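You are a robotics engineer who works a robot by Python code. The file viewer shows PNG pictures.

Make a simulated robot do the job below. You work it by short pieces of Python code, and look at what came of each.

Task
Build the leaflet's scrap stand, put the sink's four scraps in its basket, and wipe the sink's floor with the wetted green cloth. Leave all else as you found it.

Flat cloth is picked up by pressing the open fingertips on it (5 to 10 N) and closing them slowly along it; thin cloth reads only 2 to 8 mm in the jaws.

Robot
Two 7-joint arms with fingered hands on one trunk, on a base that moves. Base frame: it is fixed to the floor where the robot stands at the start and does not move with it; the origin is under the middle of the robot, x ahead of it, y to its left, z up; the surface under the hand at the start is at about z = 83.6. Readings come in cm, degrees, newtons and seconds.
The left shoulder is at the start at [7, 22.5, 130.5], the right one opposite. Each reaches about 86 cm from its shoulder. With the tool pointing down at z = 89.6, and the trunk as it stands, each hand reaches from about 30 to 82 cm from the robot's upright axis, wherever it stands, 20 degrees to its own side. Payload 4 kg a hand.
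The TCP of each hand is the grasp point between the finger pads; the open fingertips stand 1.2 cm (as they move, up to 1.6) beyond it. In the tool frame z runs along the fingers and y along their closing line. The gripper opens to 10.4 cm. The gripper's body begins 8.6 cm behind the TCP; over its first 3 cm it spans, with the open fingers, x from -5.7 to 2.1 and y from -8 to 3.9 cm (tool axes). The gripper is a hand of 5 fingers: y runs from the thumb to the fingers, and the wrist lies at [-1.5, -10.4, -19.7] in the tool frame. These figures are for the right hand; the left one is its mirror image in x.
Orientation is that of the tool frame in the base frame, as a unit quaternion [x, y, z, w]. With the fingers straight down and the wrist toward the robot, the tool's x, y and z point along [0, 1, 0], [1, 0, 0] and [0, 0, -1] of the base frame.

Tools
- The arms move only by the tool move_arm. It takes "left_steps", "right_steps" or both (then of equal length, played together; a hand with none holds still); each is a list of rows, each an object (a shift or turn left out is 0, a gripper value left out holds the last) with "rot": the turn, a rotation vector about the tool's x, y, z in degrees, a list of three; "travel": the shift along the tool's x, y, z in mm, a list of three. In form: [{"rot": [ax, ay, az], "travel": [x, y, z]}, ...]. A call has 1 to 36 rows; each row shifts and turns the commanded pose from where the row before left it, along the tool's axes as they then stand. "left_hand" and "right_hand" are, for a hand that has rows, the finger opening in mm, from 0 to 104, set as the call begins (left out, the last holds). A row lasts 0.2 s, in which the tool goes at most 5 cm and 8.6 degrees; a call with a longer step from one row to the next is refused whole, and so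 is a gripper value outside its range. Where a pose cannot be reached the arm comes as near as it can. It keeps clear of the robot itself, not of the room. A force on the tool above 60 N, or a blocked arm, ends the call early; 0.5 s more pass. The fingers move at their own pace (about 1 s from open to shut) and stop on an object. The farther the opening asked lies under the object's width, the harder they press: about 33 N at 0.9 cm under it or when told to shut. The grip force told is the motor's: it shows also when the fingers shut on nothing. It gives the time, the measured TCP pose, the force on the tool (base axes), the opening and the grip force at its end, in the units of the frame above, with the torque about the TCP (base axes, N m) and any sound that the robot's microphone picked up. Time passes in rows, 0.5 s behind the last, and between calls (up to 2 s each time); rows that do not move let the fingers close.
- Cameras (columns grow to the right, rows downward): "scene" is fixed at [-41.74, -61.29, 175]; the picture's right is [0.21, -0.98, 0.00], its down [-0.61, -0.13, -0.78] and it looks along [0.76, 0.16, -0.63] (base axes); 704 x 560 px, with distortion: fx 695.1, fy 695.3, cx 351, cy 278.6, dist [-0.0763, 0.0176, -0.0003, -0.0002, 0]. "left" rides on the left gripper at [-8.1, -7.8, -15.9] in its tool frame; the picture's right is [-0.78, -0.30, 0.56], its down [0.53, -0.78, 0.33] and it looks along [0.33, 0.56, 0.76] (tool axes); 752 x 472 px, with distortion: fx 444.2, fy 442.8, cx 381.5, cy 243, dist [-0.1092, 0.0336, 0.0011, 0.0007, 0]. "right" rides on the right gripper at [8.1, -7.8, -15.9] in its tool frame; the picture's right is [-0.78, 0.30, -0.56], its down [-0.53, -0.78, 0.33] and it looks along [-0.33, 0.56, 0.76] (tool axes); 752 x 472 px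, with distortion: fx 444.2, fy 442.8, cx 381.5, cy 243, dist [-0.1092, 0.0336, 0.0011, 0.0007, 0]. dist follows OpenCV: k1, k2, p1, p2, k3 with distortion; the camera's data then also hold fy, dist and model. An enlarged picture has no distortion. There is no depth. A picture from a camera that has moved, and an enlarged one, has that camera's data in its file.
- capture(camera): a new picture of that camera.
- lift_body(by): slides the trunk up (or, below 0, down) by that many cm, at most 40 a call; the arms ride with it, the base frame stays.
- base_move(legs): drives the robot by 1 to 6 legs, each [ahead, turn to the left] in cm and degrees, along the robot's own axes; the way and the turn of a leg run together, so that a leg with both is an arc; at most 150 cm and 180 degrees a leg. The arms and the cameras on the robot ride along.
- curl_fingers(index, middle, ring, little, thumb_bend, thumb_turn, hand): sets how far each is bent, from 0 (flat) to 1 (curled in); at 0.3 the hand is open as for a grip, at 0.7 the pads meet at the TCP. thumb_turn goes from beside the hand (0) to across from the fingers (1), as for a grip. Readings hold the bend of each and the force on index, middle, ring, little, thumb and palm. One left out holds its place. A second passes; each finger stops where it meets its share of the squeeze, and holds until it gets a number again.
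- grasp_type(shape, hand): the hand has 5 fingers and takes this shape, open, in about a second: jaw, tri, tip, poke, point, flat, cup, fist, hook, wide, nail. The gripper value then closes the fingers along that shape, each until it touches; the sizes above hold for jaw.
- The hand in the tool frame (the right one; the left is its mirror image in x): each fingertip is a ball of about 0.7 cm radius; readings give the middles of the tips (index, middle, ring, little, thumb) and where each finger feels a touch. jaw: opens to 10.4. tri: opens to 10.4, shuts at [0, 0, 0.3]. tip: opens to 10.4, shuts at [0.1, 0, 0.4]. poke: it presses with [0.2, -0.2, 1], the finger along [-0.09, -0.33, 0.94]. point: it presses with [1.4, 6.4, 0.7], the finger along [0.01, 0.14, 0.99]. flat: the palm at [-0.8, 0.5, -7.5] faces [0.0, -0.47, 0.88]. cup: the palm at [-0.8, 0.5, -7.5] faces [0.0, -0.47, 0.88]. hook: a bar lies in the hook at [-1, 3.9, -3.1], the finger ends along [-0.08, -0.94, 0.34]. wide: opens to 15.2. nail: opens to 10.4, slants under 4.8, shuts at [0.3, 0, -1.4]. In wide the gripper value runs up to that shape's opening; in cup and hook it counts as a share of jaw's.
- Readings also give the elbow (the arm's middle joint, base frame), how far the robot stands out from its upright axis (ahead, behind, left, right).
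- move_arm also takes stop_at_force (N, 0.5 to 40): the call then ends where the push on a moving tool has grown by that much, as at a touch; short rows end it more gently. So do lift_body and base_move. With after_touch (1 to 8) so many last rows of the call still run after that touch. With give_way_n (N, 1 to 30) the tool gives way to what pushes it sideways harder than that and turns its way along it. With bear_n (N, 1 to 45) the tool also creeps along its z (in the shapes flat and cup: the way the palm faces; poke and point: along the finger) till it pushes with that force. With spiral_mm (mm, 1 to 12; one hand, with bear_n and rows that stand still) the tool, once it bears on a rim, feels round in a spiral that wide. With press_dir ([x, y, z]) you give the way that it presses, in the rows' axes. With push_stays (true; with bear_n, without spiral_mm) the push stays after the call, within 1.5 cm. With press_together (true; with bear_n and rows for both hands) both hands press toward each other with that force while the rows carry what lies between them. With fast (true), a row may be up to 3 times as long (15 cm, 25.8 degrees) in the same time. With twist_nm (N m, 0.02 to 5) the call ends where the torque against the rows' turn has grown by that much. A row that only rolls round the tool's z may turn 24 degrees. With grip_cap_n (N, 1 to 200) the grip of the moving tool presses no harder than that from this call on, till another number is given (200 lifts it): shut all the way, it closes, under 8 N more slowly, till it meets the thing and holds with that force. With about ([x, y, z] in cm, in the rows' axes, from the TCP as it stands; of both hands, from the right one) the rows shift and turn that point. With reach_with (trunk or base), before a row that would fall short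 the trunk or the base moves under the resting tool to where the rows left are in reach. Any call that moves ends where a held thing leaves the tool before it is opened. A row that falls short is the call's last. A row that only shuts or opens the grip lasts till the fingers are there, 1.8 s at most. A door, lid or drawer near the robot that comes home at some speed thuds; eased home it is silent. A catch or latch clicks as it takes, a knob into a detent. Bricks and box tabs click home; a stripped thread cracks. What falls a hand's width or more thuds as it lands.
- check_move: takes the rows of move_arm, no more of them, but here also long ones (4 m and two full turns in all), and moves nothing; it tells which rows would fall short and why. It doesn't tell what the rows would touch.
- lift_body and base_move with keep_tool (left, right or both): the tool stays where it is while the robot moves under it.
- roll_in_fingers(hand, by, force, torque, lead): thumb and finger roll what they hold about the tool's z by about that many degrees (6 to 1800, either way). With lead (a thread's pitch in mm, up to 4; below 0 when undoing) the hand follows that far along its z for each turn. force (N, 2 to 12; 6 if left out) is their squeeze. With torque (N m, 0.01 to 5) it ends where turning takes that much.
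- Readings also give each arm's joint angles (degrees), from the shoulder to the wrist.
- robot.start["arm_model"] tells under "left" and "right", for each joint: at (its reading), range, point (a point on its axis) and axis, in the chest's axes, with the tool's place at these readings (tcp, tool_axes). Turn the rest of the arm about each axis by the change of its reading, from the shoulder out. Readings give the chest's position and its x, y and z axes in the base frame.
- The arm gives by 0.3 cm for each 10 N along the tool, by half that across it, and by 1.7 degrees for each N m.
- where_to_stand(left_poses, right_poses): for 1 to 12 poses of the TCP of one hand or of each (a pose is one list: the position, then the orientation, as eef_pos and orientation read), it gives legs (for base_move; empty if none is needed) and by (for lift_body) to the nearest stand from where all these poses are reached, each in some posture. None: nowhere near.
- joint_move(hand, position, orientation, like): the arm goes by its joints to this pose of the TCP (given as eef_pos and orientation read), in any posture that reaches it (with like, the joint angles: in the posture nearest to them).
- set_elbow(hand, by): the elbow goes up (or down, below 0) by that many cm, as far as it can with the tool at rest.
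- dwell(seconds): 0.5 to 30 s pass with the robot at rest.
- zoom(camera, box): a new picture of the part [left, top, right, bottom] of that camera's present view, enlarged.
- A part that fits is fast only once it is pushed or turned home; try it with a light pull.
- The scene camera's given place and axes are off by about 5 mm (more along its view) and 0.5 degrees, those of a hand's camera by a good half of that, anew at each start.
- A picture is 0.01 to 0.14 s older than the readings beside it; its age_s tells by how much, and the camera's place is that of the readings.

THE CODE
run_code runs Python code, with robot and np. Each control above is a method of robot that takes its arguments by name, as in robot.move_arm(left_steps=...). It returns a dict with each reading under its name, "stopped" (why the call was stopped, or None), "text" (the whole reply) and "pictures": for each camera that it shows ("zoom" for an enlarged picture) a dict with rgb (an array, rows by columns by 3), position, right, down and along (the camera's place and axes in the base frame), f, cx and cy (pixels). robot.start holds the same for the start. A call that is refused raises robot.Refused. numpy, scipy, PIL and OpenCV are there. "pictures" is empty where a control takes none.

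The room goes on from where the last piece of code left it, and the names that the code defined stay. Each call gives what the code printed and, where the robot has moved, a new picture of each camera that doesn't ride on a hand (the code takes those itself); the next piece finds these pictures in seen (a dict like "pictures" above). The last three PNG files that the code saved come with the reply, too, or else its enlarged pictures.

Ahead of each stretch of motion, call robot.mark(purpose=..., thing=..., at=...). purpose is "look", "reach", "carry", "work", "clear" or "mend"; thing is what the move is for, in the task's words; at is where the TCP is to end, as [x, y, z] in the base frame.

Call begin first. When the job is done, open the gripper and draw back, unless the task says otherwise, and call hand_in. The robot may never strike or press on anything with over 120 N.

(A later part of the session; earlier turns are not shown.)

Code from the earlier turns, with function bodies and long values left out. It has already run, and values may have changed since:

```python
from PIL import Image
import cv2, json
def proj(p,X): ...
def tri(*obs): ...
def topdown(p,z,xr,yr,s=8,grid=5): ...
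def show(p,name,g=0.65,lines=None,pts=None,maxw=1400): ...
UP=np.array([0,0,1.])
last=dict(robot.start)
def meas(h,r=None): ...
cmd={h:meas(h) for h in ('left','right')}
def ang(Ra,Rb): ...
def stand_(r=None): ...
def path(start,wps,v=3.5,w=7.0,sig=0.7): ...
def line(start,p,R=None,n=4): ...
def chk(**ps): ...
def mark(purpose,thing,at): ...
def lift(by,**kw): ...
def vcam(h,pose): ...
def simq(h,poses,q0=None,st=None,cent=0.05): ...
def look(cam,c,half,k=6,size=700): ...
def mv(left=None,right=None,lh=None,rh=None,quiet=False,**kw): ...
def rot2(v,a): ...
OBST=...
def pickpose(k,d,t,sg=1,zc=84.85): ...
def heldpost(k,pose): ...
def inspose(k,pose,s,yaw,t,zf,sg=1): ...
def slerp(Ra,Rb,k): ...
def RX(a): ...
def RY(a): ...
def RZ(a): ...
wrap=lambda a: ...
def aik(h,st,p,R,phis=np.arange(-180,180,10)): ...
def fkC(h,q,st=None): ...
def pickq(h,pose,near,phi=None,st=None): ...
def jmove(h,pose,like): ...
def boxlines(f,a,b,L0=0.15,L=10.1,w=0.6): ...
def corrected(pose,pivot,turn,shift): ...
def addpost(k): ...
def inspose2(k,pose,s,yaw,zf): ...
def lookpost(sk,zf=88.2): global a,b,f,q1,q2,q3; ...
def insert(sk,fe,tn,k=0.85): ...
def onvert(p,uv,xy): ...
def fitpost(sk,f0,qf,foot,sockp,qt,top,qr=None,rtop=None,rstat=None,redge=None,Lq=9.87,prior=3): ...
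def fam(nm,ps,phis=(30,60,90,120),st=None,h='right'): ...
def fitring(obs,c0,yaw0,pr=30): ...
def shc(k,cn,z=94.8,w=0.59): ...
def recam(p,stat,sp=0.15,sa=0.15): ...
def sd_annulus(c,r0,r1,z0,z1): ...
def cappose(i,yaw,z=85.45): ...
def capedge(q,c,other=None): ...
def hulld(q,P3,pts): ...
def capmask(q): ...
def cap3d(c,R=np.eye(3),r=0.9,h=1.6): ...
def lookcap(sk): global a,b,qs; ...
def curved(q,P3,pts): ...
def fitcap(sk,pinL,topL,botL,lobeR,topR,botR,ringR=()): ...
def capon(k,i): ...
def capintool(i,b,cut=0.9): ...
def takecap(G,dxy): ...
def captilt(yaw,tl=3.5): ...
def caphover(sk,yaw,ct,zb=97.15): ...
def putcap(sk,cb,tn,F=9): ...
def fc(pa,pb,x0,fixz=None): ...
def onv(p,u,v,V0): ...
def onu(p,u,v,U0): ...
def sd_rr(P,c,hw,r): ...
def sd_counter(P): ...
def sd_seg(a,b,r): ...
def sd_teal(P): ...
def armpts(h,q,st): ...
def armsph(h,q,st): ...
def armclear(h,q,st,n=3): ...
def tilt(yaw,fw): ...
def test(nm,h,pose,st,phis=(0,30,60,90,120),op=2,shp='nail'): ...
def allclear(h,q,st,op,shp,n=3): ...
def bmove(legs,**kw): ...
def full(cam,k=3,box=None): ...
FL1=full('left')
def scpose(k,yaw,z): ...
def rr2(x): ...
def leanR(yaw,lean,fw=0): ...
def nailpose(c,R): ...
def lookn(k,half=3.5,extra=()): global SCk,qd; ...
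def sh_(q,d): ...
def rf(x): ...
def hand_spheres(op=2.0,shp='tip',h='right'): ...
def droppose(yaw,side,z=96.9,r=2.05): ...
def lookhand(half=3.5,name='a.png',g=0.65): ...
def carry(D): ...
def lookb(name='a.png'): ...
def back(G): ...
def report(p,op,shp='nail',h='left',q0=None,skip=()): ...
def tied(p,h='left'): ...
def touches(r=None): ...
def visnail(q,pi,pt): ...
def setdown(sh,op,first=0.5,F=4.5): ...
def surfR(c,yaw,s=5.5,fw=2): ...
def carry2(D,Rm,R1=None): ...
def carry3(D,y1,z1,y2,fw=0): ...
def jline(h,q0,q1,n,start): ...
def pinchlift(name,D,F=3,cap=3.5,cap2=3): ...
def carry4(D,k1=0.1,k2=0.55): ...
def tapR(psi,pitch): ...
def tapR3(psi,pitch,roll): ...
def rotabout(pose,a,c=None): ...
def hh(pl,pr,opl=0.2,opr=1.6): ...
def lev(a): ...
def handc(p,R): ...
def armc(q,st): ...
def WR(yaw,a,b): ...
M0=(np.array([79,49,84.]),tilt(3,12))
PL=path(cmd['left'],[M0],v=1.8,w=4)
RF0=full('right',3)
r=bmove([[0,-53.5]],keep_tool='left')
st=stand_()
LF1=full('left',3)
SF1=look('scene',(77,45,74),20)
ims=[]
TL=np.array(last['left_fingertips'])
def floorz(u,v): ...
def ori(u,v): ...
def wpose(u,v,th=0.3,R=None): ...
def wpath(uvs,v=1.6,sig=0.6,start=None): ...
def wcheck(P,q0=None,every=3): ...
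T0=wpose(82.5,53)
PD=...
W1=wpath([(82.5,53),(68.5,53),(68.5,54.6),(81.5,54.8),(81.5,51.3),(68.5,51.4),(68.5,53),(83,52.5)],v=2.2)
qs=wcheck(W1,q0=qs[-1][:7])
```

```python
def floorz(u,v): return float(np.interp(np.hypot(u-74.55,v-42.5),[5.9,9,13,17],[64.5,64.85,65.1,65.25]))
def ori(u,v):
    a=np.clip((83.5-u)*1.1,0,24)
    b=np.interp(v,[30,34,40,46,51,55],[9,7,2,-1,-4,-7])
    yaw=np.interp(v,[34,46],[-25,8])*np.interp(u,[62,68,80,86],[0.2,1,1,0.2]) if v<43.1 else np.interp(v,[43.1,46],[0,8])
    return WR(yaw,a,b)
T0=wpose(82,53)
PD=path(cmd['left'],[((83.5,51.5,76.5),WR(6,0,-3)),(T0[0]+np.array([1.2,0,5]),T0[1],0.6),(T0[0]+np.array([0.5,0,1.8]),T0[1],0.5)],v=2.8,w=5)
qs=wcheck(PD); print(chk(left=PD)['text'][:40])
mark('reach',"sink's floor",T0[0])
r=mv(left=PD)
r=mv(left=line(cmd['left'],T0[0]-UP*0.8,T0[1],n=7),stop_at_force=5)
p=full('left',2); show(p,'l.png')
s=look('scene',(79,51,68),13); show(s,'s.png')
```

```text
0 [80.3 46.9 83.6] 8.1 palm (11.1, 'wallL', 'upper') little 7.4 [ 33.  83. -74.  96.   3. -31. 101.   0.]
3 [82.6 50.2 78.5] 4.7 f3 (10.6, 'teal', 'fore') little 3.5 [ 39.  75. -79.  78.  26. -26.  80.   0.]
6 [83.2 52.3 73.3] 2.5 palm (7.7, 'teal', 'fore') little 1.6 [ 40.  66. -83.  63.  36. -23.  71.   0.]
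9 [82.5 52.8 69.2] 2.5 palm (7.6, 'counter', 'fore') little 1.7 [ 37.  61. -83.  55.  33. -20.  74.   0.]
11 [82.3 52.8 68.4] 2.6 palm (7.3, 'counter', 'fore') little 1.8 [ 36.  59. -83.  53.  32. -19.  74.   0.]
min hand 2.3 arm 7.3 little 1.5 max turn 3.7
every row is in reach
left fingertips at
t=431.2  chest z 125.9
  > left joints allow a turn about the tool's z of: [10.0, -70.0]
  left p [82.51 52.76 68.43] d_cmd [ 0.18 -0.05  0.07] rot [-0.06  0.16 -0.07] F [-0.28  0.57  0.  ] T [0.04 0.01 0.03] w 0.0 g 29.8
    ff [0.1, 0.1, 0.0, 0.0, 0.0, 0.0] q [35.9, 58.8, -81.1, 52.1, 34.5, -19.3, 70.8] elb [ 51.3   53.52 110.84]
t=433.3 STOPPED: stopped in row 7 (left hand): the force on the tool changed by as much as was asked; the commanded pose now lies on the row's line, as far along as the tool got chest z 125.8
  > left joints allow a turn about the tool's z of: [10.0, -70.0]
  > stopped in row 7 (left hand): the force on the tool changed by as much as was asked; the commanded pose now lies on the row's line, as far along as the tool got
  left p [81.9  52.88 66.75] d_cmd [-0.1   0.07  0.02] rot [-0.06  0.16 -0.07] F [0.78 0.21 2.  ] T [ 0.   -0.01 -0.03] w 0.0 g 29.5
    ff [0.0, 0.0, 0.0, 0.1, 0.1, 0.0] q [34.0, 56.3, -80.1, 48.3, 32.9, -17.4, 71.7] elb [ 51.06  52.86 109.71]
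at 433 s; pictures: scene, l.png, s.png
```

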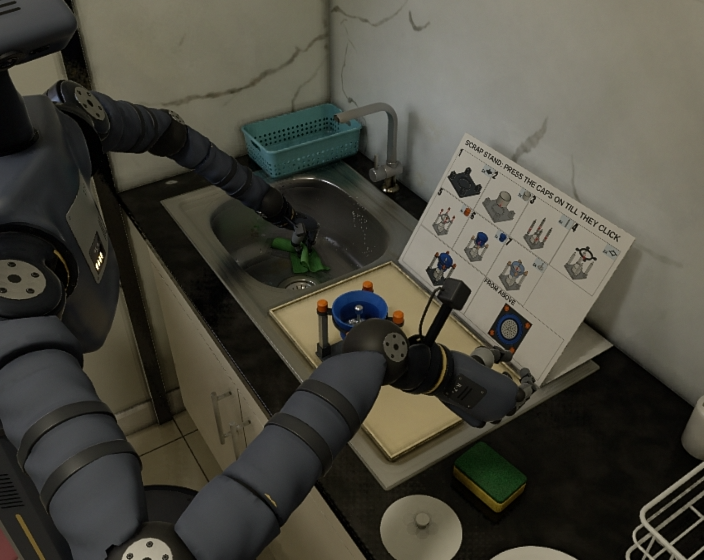

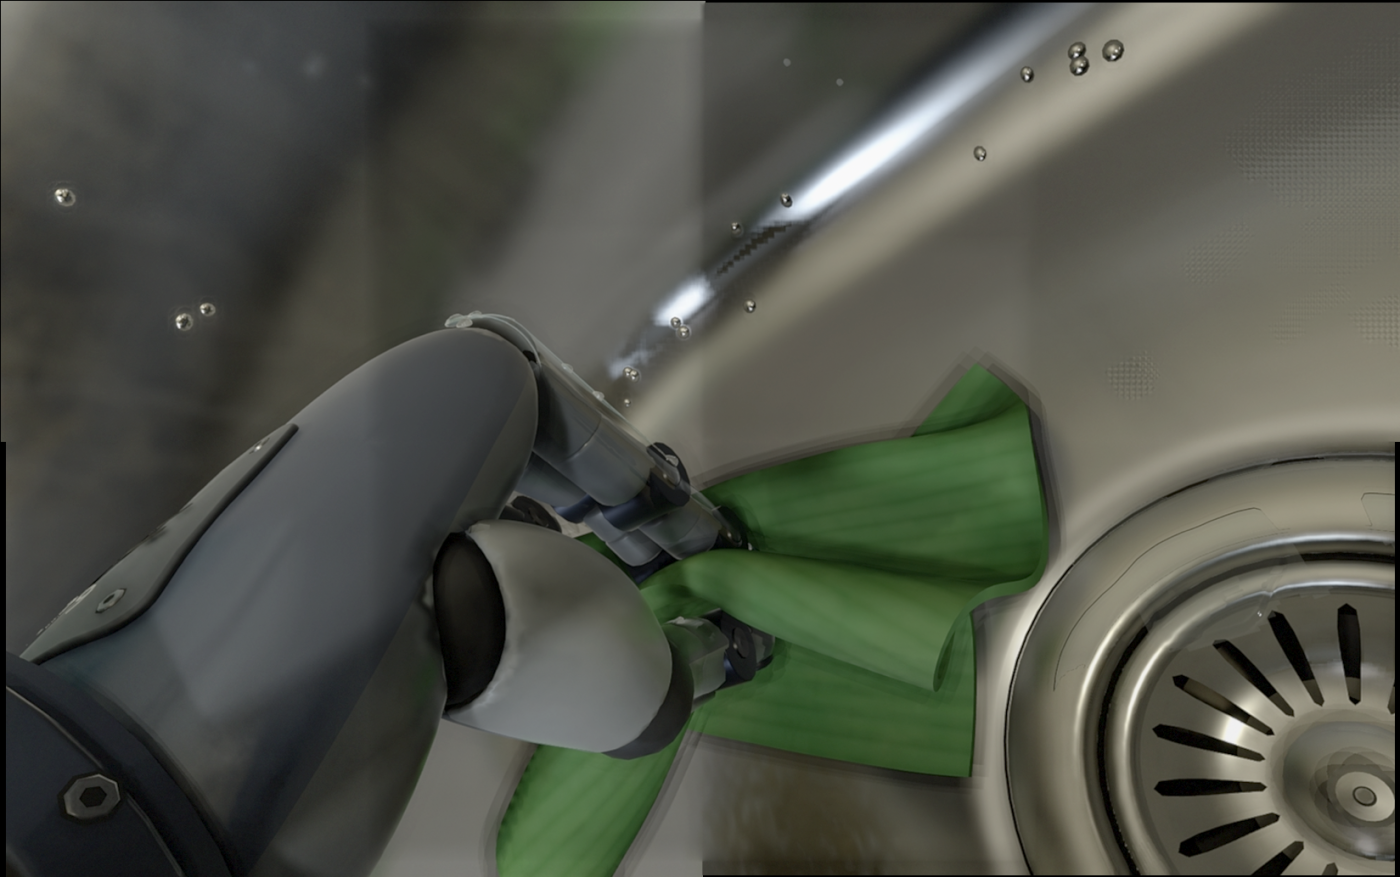

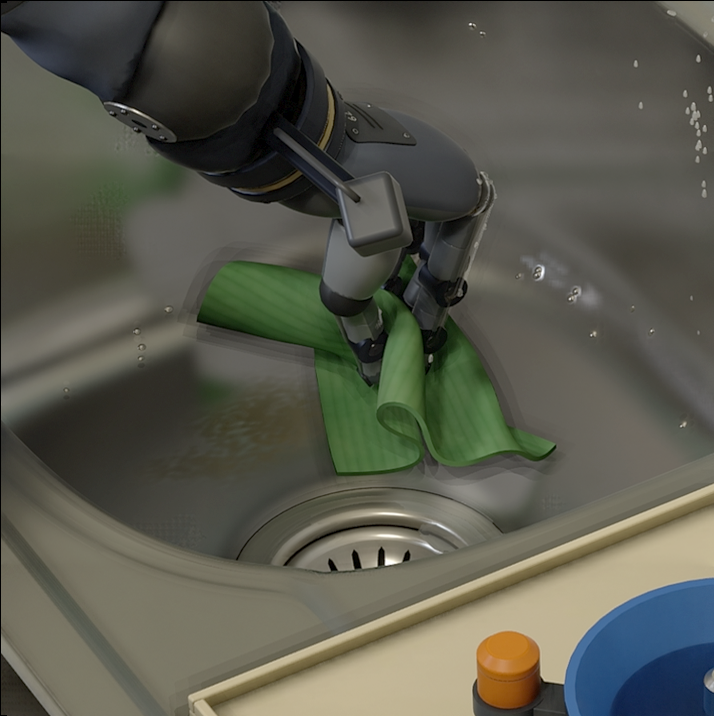

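```python
def wipe(uvs,F=8,v=2.0,dz=None,dry=False,sig=0.6):
    P=wpath(uvs,v=v,sig=sig); off=cmd['left'][0]-wpose(*uvs[0])[0]
    if dz is None: dz=off[2]
    n=len(P); P=[(p+np.r_[off[:2]*max(0,1-(i+1)/3),dz],R) for i,(p,R) in enumerate(P)]
    print(n,'dz',round(dz,2),chk(left=P[:36])['text'][:30]); wcheck(P,every=6)
    if dry: return P
    mark('work',"wipe the sink's floor",P[-1][0])
    r=mv(left=P,bear_n=F); print('off',(meas('left')[0]-wpose(*uvs[-1])[0]).round(2),r['left_width'],r['left_finger forces'],r['stopped']); return r
UV1=[(82,53),(68.5,53),(68.5,54.6),(81.5,54.8),(81.5,51.3),(68.5,51.4),(68.5,53),(84,52)]
r=wipe(UV1,8,2.0,dz=0.05)
p=full('left',2); show(p,'l.png')
s=look('scene',(77,51,67),12); show(s,'s.png')
```

```text
33 dz 0.05 every row is in reach
left fin
0 [81.6 52.8 66.6] 2.9 palm (6.7, 'counter', 'fore') little 2.2 [ 34.  57. -80.  49.  33. -18.  72.   0.]
6 [70.2 52.8 66.6] 3.5 palm (4.4, 'counter', 'fore') little 2.3 [ 29.  68. -83.  72.  37. -28.  74.   0.]
12 [77.1 54.5 66.6] 2.0 f3 (5.8, 'counter', 'fore') little 1.7 [ 31.  63. -81.  58.  34. -22.  72.   0.]
18 [77.1 51.2 66.4] 4.7 f0 (6.6, 'counter', 'fore') little 2.5 [ 31.  62. -80.  61.  33. -23.  74.   0.]
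24 [70.3 52.7 66.6] 3.6 palm (4.5, 'counter', 'fore') little 2.3 [ 28.  68. -82.  72.  37. -28.  73.   0.]
30 [82.1 51.9 66.6] 3.4 palm (7.3, 'counter', 'fore') little 2.6 [ 33.  56. -78.  49.  31. -18.  73.   0.]
32 [83.8 51.8 66.6] 2.6 palm (7.4, 'counter', 'fore') little 1.6 [ 35.  53. -80.  44.  34. -16.  70.   0.]
min hand 1.9 arm 3.9 little 1.4 max turn 2.2
t=440.4  chest z 125.9
  > left joints allow a turn about the tool's z of: [0.0, -60.0]
  left p [83.33 51.89 66.59] d_cmd [0. 0. 0.] rot [-0.11  0.14 -0.07] F [-3.04 -1.48  9.2 ] T [-0.03  0.08 -0.03] w 0.0 g 30.0
    ff [0.1, 0.1, 0.0, 0.0, 0.0, 0.0] q [32.1, 52.6, -72.7, 43.1, 35.8, -16.2, 63.3] elb [ 51.02  51.42 108.22]
off [-0.48  0.07  0.01] 0.0 [0.1, 0.1, 0.0, 0.0, 0.0, 0.0] None
at 440 s; pictures: scene, l.png, s.png
```

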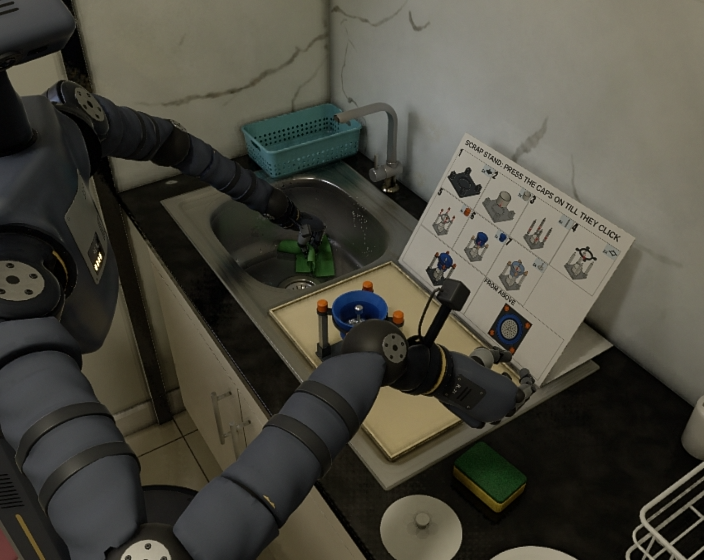

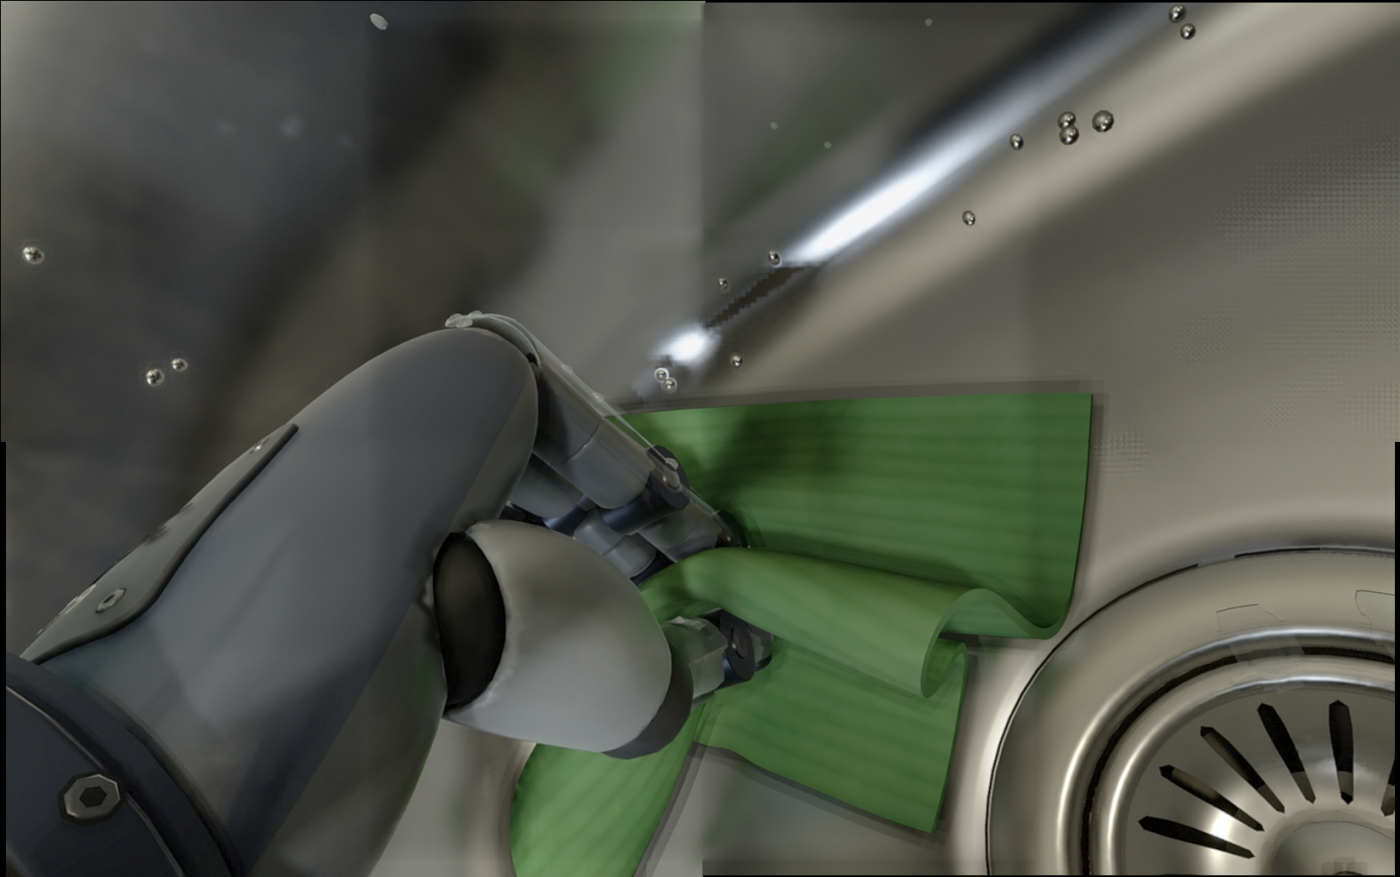

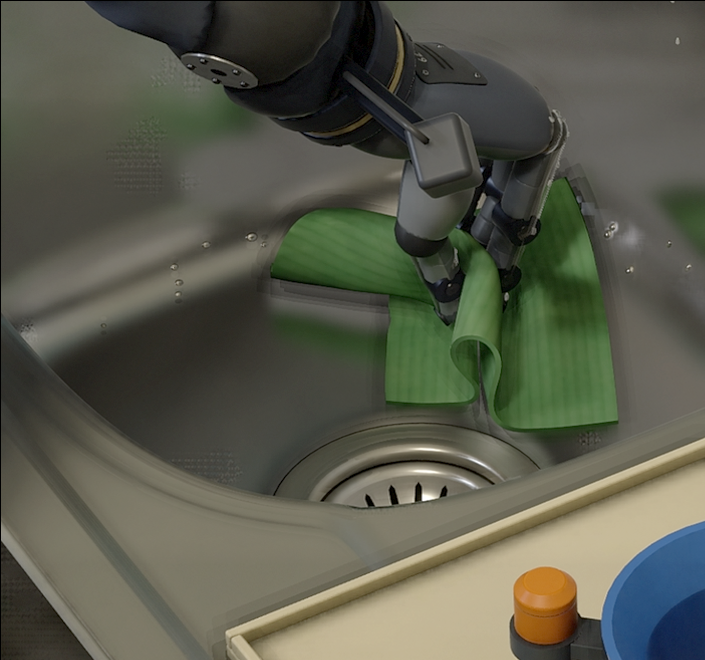

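```python
def stainmap(p,ur,vr,s=28):
    im=topdown(p,65.0,ur,vr,s,0).astype(float); im=cv2.GaussianBlur(im,(0,0),2)
    yb=((im[...,0]+im[...,1])/2-im[...,2])/(im.sum(2)/3+1); g=np.clip((yb-0.03)/0.3,0,1)*255
    return np.hstack([topdown(p,65.0,ur,vr,s,5),np.repeat(g[...,None],3,2).astype(np.uint8)])
S2=s
Image.fromarray(np.hstack([stainmap(SF1,(65,85),(46,60)),stainmap(S2,(65,85),(46,60))])).save('td.png')
UV2=[(84,52),(84.5,47),(84.5,39),(82,34),(76,32.3),(68.5,32),(68.5,33.6),(81.5,34.2),(81,30.8),(69,30.6),(68.5,32.3),(82,32.5)]
P=wipe(UV2,dry=True)
qs=wcheck(P,every=3)
```

```text
41 dz 0.01 every row is in reach
left fin
0 [83.5 51.6 66.6] 3.0 palm (7.5, 'counter', 'fore') little 2.0 [ 32.  53. -72.  43.  35. -16.  64.   0.]
6 [84.2 40.3 66.4] 3.2 palm (8.4, 'counter', 'fore') little 2.5 [ 37.  49. -77.  48.  41. -14.  57.   0.]
12 [76.9 32.7 66.5] 4.2 f3 (8.1, 'counter', 'fore') little 1.7 [  55.   51. -119.   61.   60.    5.   51.    0.]
18 [70.3 33.7 66.5] 3.4 camera (5.4, 'counter', 'fore') little 1.0 [  56.   57. -121.   72.   61.    1.   50.    0.]
24 [81.  33.2 66.6] 4.5 camera (9.2, 'counter', 'fore') little 2.2 [  52.   48. -112.   53.   64.    4.   47.    0.]
30 [71.3 30.7 66.7] 2.4 camera (5.7, 'counter', 'fore') little 1.3 [  52.   55. -111.   71.   63.   -2.   46.    0.]
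36 [76.2 32.5 66.5] 4.2 f3 (7.8, 'counter', 'fore') little 1.6 [  56.   52. -119.   62.   65.    4.   47.    0.]
40 [81.8 32.5 66.6] 3.5 camera (8.8, 'counter', 'fore') little 2.3 [ 47.  48. -99.  53.  67.  -1.  38.   0.]
min hand 2.1 arm 4.6 little 1.0 max turn 6.7
0 [83.5 51.6 66.6] 3.0 palm (7.5, 'counter', 'fore') little 2.0 [ 32.  53. -72.  43.  35. -16.  64.   0.]
3 [84.3 46.2 66.4] 3.3 palm (8.1, 'counter', 'fore') little 2.7 [ 33.  50. -70.  46.  33. -20.  67.   0.]
6 [84.2 40.3 66.4] 3.2 palm (8.4, 'counter', 'fore') little 2.5 [ 37.  49. -77.  48.  41. -14.  57.   0.]
9 [82.1 34.9 66.5] 4.7 f3 (8.6, 'counter', 'fore') little 2.2 [ 44.  50. -95.  52.  55.  -3.  48.   0.]
12 [76.9 32.7 66.5] 4.2 f3 (8.1, 'counter', 'fore') little 1.7 [  55.   51. -119.   61.   60.    5.   51.    0.]
15 [70.9 32.2 66.6] 3.0 camera (5.6, 'counter', 'fore') little 1.2 [  54.   56. -116.   72.   60.   -1.   50.    0.]
18 [70.3 33.7 66.5] 3.4 camera (5.4, 'counter', 'fore') little 1.0 [  56.   57. -121.   72.   61.    1.   50.    0.]
21 [76.2 34.  66.4] 4.1 f3 (7.9, 'counter', 'fore') little 1.5 [  57.   52. -122.   61.   61.    6.   51.    0.]
24 [81.  33.2 66.6] 4.5 camera (9.2, 'counter', 'fore') little 2.2 [  52.   48. -112.   53.   64.    4.   47.    0.]
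27 [77.3 30.8 66.6] 3.5 camera (8.2, 'counter', 'fore') little 1.9 [  54.   50. -115.   61.   63.    3.   47.    0.]
30 [71.3 30.7 66.7] 2.4 camera (5.7, 'counter', 'fore') little 1.3 [  52.   55. -111.   71.   63.   -2.   46.    0.]
33 [70.2 32.3 66.6] 2.9 camera (5.3, 'counter', 'fore') little 1.1 [  54.   57. -116.   73.   65.   -1.   45.    0.]
36 [76.2 32.5 66.5] 4.2 f3 (7.8, 'counter', 'fore') little 1.6 [  56.   52. -119.   62.   65.    4.   47.    0.]
39 [81.5 32.5 66.6] 3.7 camera (9.0, 'counter', 'fore') little 2.2 [  49.   48. -105.   53.   68.    1.   40.    0.]
40 [81.8 32.5 66.6] 3.5 camera (8.8, 'counter', 'fore') little 2.3 [ 47.  48. -99.  53.  67.  -1.  38.   0.]
min hand 2.1 arm 4.6 little 1.0 max turn 6.7
at 440 s; pictures: scene, td.png
```

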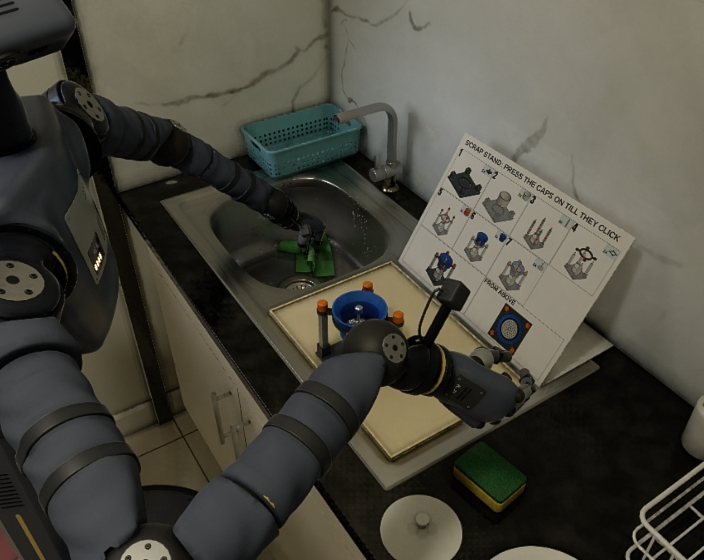

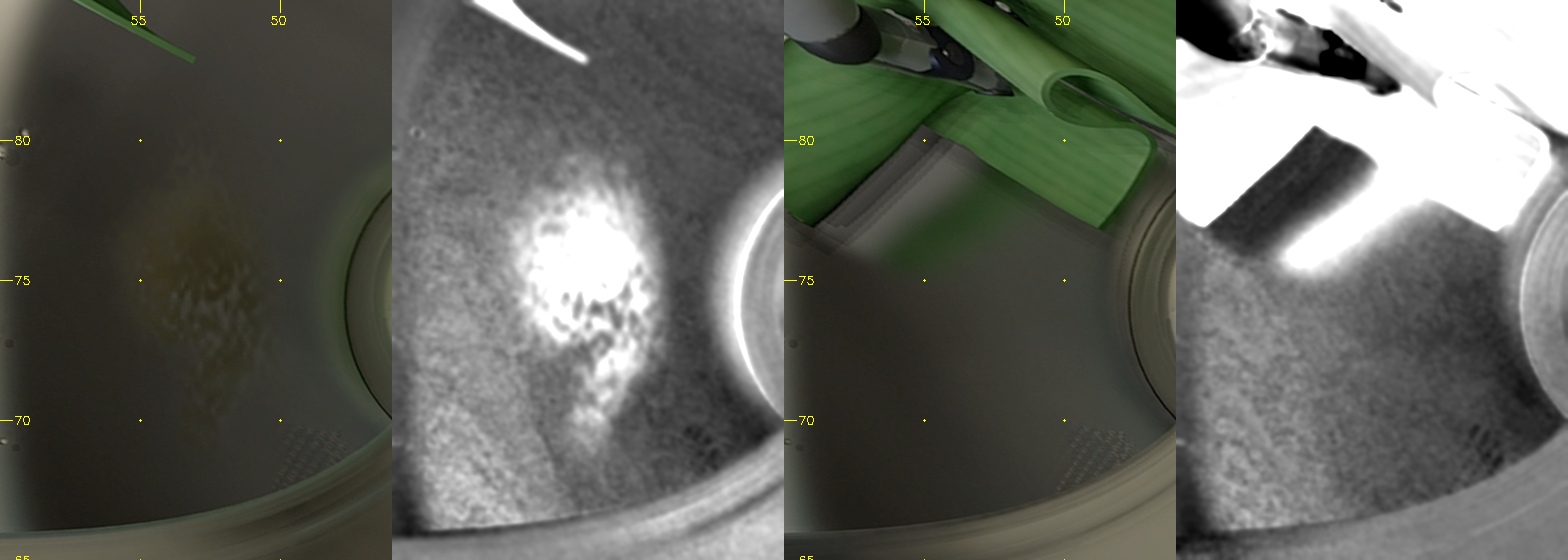

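```python
def mkori(yr,br,a0=83.5):
    def ori(u,v):
        a=np.clip((a0-u)*1.1,2 if v<44 else 0,24)
        b=np.interp(v,[30,34,40,46,51,55],[br+2,br-1,2,-1,-4,-7])
        yaw=np.interp(v,[34,46],[yr,8])
        return WR(yaw,a,b)
    return ori
for yr,br in [(-10,11),(-5,13),(-15,9),(0,14)]:
    ori=mkori(yr,br); P=wpath(UV2,v=2.0); st=stand_(); qs=simq('left',P,cent=0)
    hc=[handc(*p) for p in P]; lf=[float((p[0]+p[1]@TL[3])[2]-0.7-floorz(*(p[0]+p[1]@TL[3])[:2])) for p in P]
    print(yr,br,min(hc),min(armc(q[:7],st) for q in qs),'little',round(min(lf),2),'J6',qs[:,5].max().round(),'J3',qs[:,2].min().round(),'J4',qs[:,3].min().round())
```

```text
-10 11 (2.0, 'counter', np.str_('camera')) (3.6, 'counter', 'fore') little 0.44 J6 -8.0 J3 -82.0 J4 42.0
-5 13 (2.0, 'counter', np.str_('camera')) (3.4, 'counter', 'fore') little 0.35 J6 -11.0 J3 -77.0 J4 42.0
-15 9 (1.8, 'counter', np.str_('camera')) (3.8, 'counter', 'fore') little 0.5 J6 -5.0 J3 -89.0 J4 42.0
0 14 (1.7, 'counter', np.str_('camera')) (3.3, 'counter', 'fore') little 0.31 J6 -15.0 J3 -73.0 J4 42.0
at 440 s; pictures: none, as the robot has not moved
```

```python
def ori(u,v):
    a=np.clip((83.5-u)*1.15,np.interp(v,[40,50],[2,0]),24)
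    b=np.interp(v,[30,34,40,46,51,55],[14.5,11.5,4,-1,-4,-7])
    return WR(np.interp(v,[34,46],[-7,8])*np.interp(u,[64,70],[0.5,1]),a,b)
UV2=[(84,52),(84.5,47),(84.5,39),(82,33.5),(76,32),(68.5,31.8),(68.8,33.3),(81.5,33.8),(81,30.6),(69,30.6),(68.5,31.8)]
UV3=[(68.5,31.8),(80.5,32),(68.5,32.5),(65.7,37),(65.2,43),(66,48.5)]
P2=wpath(UV2+UV3[1:],v=2.0); print(len(P2)); qs=wcheck(P2,every=3)
```

```text
55
0 [83.8 51.5 66.6] 2.8 palm (7.6, 'counter', 'fore') little 1.8 [ 33.  52. -73.  42.  36. -16.  63.   0.]
3 [84.3 46.3 66.4] 3.2 palm (8.4, 'counter', 'fore') little 2.6 [ 34.  50. -72.  45.  36. -20.  64.   0.]
6 [84.3 40.4 66.4] 3.0 palm (8.9, 'counter', 'fore') little 2.2 [ 38.  48. -77.  47.  48. -16.  55.   0.]
9 [82.4 35.  66.6] 4.3 f3 (8.0, 'counter', 'fore') little 1.9 [ 37.  49. -80.  52.  53.  -9.  50.   0.]
12 [77.6 32.5 66.6] 3.3 camera (6.2, 'counter', 'fore') little 1.4 [ 32.  53. -74.  64.  48. -14.  55.   0.]
15 [71.8 31.9 66.6] 3.1 camera (4.6, 'counter', 'fore') little 0.9 [ 29.  57. -75.  74.  49. -19.  58.   0.]
18 [69.9 33.2 66.6] 3.5 f3 (4.0, 'counter', 'fore') little 0.7 [ 28.  59. -76.  76.  50. -20.  57.   0.]
21 [75.6 33.6 66.4] 3.7 f3 (5.8, 'counter', 'fore') little 1.1 [ 31.  55. -75.  67.  49. -15.  55.   0.]
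24 [80.8 33.2 66.6] 3.7 camera (7.0, 'counter', 'fore') little 1.8 [ 34.  50. -75.  57.  49. -10.  52.   0.]
27 [77.9 30.6 66.7] 2.1 camera (6.2, 'counter', 'fore') little 1.5 [ 31.  51. -72.  64.  47. -15.  55.   0.]
30 [72.  30.6 66.7] 2.4 camera (4.6, 'counter', 'fore') little 0.9 [ 28.  56. -73.  74.  48. -19.  58.   0.]
33 [70.1 31.8 66.7] 2.9 camera (4.0, 'counter', 'fore') little 0.8 [ 27.  58. -74.  76.  49. -20.  58.   0.]
36 [75.9 31.9 66.6] 3.1 camera (5.7, 'counter', 'fore') little 1.2 [ 30.  54. -73.  67.  48. -16.  55.   0.]
39 [78.7 32.1 66.6] 3.0 camera (6.5, 'counter', 'fore') little 1.5 [ 32.  51. -73.  62.  48. -13.  53.   0.]
42 [72.9 32.3 66.6] 3.4 camera (4.9, 'counter', 'fore') little 0.9 [ 29.  56. -73.  72.  49. -18.  56.   0.]
45 [67.7 33.8 66.6] 3.0 wrist (3.3, 'counter', 'fore') little 0.6 [ 26.  61. -74.  80.  50. -22.  59.   0.]
48 [65.5 39.  66.4] 2.1 wrist (2.7, 'counter', 'fore') little 0.7 [ 23.  64. -74.  83.  45. -30.  65.   0.]
51 [65.5 44.8 66.4] 2.1 wrist (2.7, 'counter', 'fore') little 1.2 [ 22.  67. -74.  81.  43. -33.  67.   0.]
54 [66.  48.3 66.5] 2.4 wrist (3.0, 'counter', 'fore') little 1.5 [ 22.  68. -74.  79.  43. -32.  66.   0.]
54 [66.  48.3 66.5] 2.4 wrist (3.0, 'counter', 'fore') little 1.5 [ 22.  68. -74.  79.  43. -32.  66.   0.]
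min hand 2.0 arm 2.6 little 0.6 max turn 3.3
at 440 s; pictures: none, as the robot has not moved
```

```python
r=wipe(UV2,8,2.05,dz=0.0)
print(allclear('left',r['left_joint angles'],stand_(),0.1,'jaw',3),armc(r['left_joint angles'],stand_()))
p=full('left',2); show(p,'l.png')
s=look('scene',(74,43,70),18); show(s,'s.png')
```

```text
33 dz 0.0 every row is in reach
left fin
0 [83.5 51.6 66.6] 3.0 palm (7.5, 'counter', 'fore') little 2.0 [ 32.  53. -72.  43.  35. -16.  64.   0.]
6 [84.2 39.9 66.4] 3.0 palm (8.9, 'counter', 'fore') little 2.2 [ 38.  48. -78.  47.  49. -15.  53.   0.]
12 [76.6 32.2 66.6] 3.3 camera (5.9, 'counter', 'fore') little 1.3 [ 31.  53. -74.  66.  48. -15.  56.   0.]
18 [71.4 33.4 66.5] 3.6 f3 (4.5, 'counter', 'fore') little 0.8 [ 29.  58. -75.  74.  50. -19.  57.   0.]
24 [80.8 31.6 66.7] 2.6 camera (6.9, 'counter', 'fore') little 1.8 [ 34.  49. -74.  57.  48. -11.  53.   0.]
30 [69.5 30.9 66.8] 2.3 camera (3.8, 'counter', 'fore') little 0.7 [ 27.  58. -73.  78.  49. -21.  59.   0.]
32 [68.4 31.8 66.7] 2.5 camera (3.5, 'counter', 'fore') little 0.7 [ 26.  59. -73.  79.  49. -22.  59.   0.]
min hand 2.1 arm 3.5 little 0.7 max turn 3.5
t=447.4  chest z 125.8
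  > left joints allow a turn about the tool's z of: [10.0, -130.0]
  left p [68.48 31.73 66.64] d_cmd [0. 0. 0.] rot [ 0.01 -0.29 -0.31] F [1.56 0.14 5.5 ] T [ 0.11 -0.12 -0.01] w 0.0 g 29.6
    ff [0.1, 0.0, 0.1, 0.0, 0.0, 0.0] q [22.2, 58.0, -67.4, 79.1, 48.9, -23.7, 56.0] elb [ 48.18  54.86 108.4 ]
off [ 0.05 -0.08 -0.08] 0.0 [0.1, 0.0, 0.1, 0.0, 0.0, 0.0] None
[(0.26, 'counter', 'f2tip'), (3.3, 'counter', 'fore'), (6.32, 'rimL', 'camera')] (3.3, 'counter', 'fore')
at 447 s; pictures: scene, l.png, s.png
```

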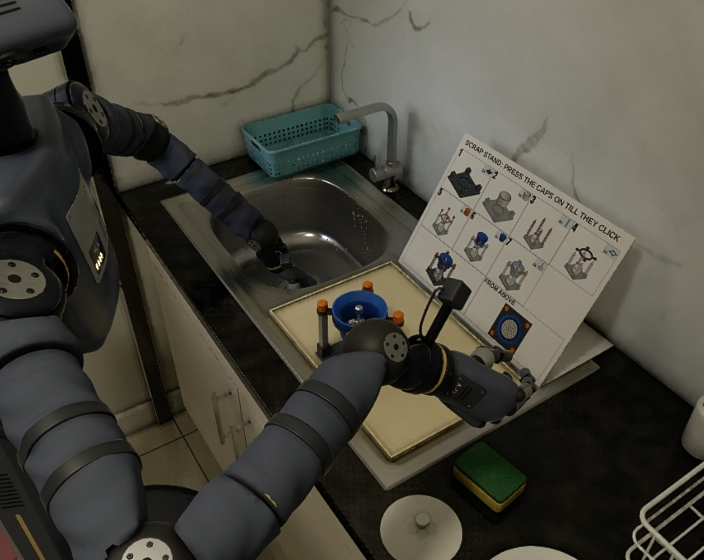

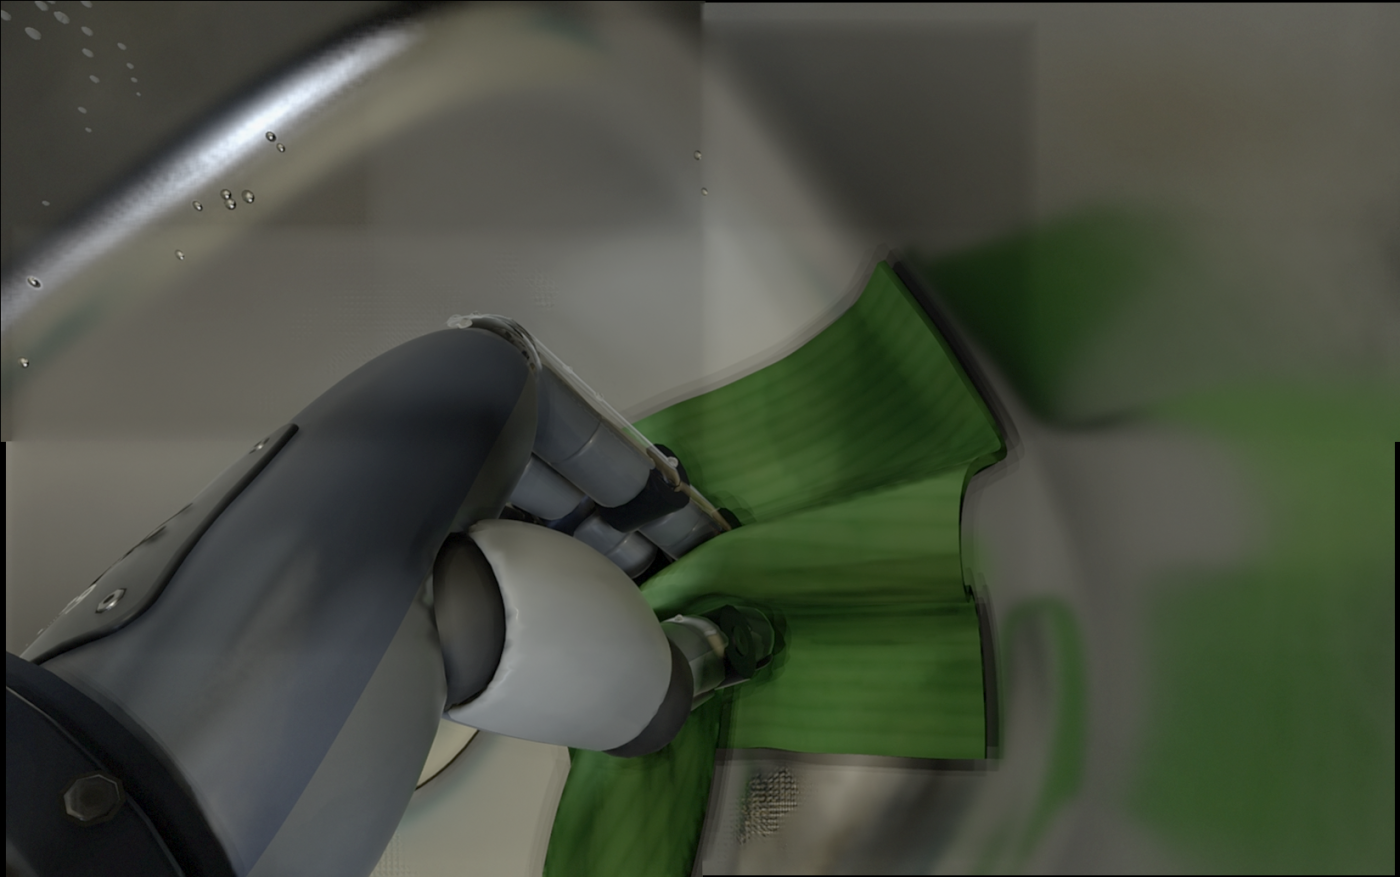

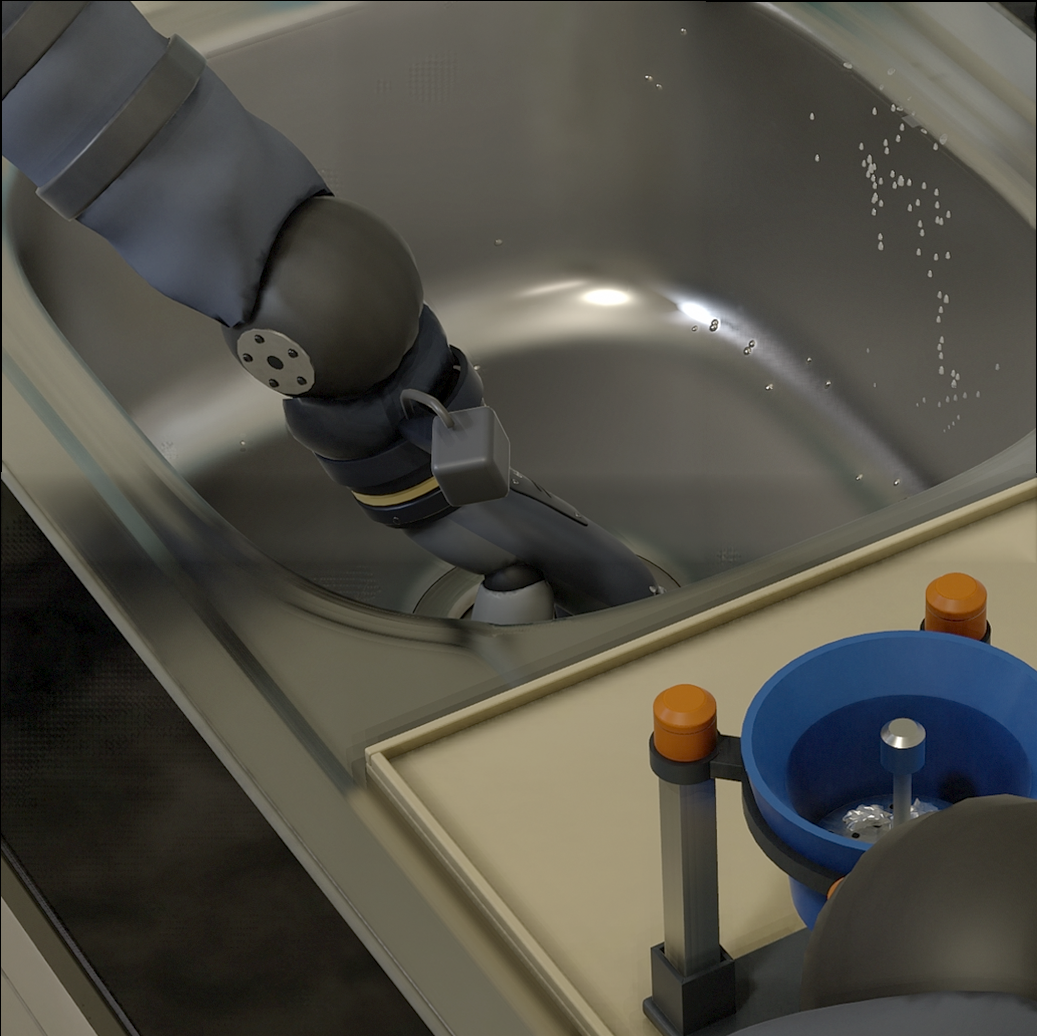

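```python
UV3=[(68.5,31.8),(66,37),(65.7,43),(66.5,49),(69,51)]
P=wipe(UV3,dry=True,v=1.8)
qs=simq('left',P,cent=0); st=stand_(); assert min(armc(q[:7],st)[0] for q in qs)>2
mark('work',"wipe the sink's floor",P[-1][0]); r=mv(left=P,bear_n=8)
print(allclear('left',r['left_joint angles'],stand_(),0.1,'jaw',3))
LF3=full('left',3); show(LF3,'l.png')
Image.fromarray(np.hstack([stainmap(FL1,(65,85),(25,39)),stainmap(LF3,(65,85),(25,39))])).save('td.png')
```

```text
14 dz -0.08 every row is in reach
left fin
0 [68.3 32.  66.6] 2.5 camera (3.3, 'counter', 'fore') little 0.6 [ 22.  59. -67.  80.  49. -24.  56.   0.]
6 [65.7 41.6 66.3] 2.2 wrist (2.7, 'counter', 'fore') little 0.8 [ 18.  65. -67.  82.  43. -33.  64.   0.]
12 [68.7 50.7 66.4] 3.7 wrist (4.0, 'counter', 'fore') little 1.8 [ 17.  67. -67.  75.  41. -32.  65.   0.]
13 [68.9 50.8 66.4] 3.8 wrist (4.1, 'counter', 'fore') little 1.8 [ 18.  67. -67.  74.  40. -32.  65.   0.]
min hand 2.2 arm 2.7 little 0.5 max turn 3.1
t=450.8  chest z 125.9
  > left joints allow a turn about the tool's z of: [10.0, -100.0]
  left p [68.87 50.67 66.43] d_cmd [0. 0. 0.] rot [-0.07 -0.51 -0.04] F [-2.4  -1.98 11.2 ] T [-0.11  0.02 -0.02] w 0.0 g 30.9
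    ff [0.1, 0.0, 0.0, 0.0, 0.0, 0.0] q [16.0, 66.3, -64.3, 74.1, 39.5, -31.9, 64.4] elb [ 46.39  58.12 111.67]
[(0.57, 'counter', 'f0tip'), (3.8, 'counter', 'fore'), (8.48, 'teal', 'palm')]
at 451 s; pictures: scene, l.png, td.png
```

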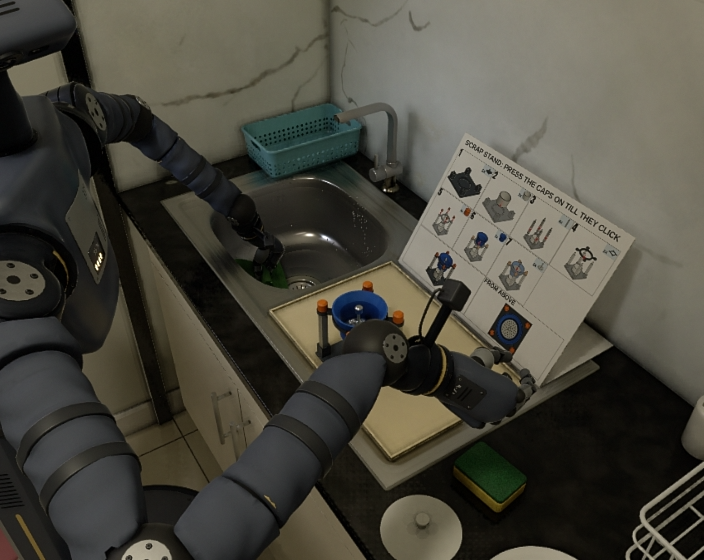

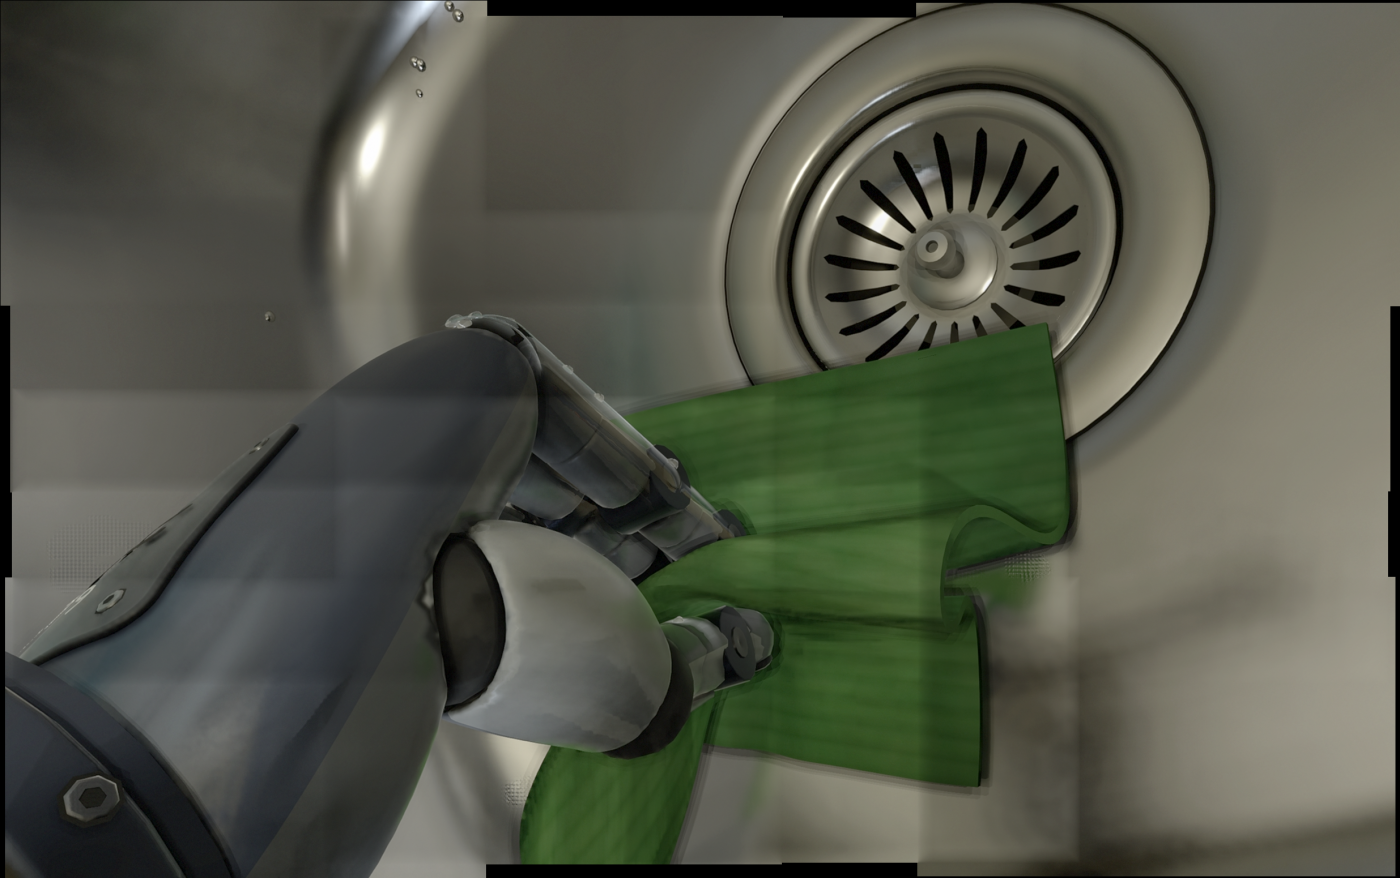

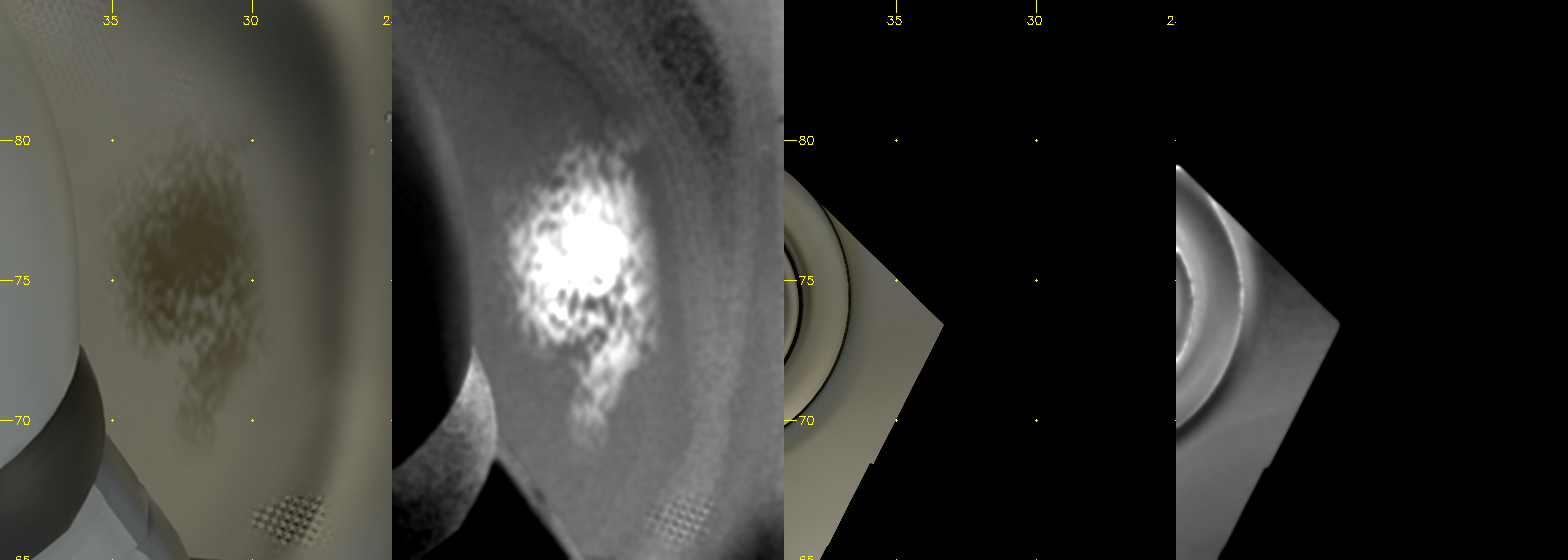

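```python
stn=np.array([[69,32,65],[72,29.5,65],[80,30,65],[80,34,65],[73,35,65],[75,32,65]])
for pp,R in [((74,49,78),WR(5,8,-2)),((76,50,84),WR(5,3,-2)),((76,51,90),WR(5,0,0)),((77,53,96),WR(5,0,0)),((74,50,84),WR(5,10,0)),((78,55,102),WR(8,0,0))]:
    c=vcam('left',(np.array(pp,float),R)); print(pp,(proj(c,stn)*1400/752).round().astype(int).tolist())
ks=SF1['rgb'].shape[1]/1156; kl=LF1['rgb'].shape[1]/1400
pm=np.array([80.15,46.79,83.9])
for nm,a,b in [('finger corner',(1147,724),(621,613)),('loop thumb side',(938,740),(555,430))]:
    X,e=tri((LF1,a[0]*kl,a[1]*kl),(SF1,b[0]*ks,b[1]*ks)); print(nm,X,e,X-pm)
```

```text
(74, 49, 78) [[1524, 534], [1551, 397], [1353, 194], [1231, 262], [1326, 459], [1388, 354]]
(76, 50, 84) [[1592, 646], [1613, 523], [1425, 334], [1313, 389], [1403, 569], [1459, 478]]
(76, 51, 90) [[1570, 693], [1586, 589], [1427, 421], [1331, 465], [1408, 623], [1456, 546]]
(77, 53, 96) [[1604, 713], [1619, 620], [1469, 465], [1380, 503], [1454, 648], [1497, 579]]
(74, 50, 84) [[1464, 537], [1486, 427], [1335, 255], [1234, 308], [1310, 474], [1361, 390]]
(78, 55, 102) [[1642, 761], [1661, 677], [1524, 523], [1436, 553], [1499, 692], [1545, 631]]
finger corner [75.7  40.   76.45] [0.05, 0.05] [-4.45 -6.79 -7.45]
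loop thumb side [74.63 42.71 83.87] [0.15, 0.15] [-5.52 -4.08 -0.03]
at 451 s; pictures: none, as the robot has not moved
```

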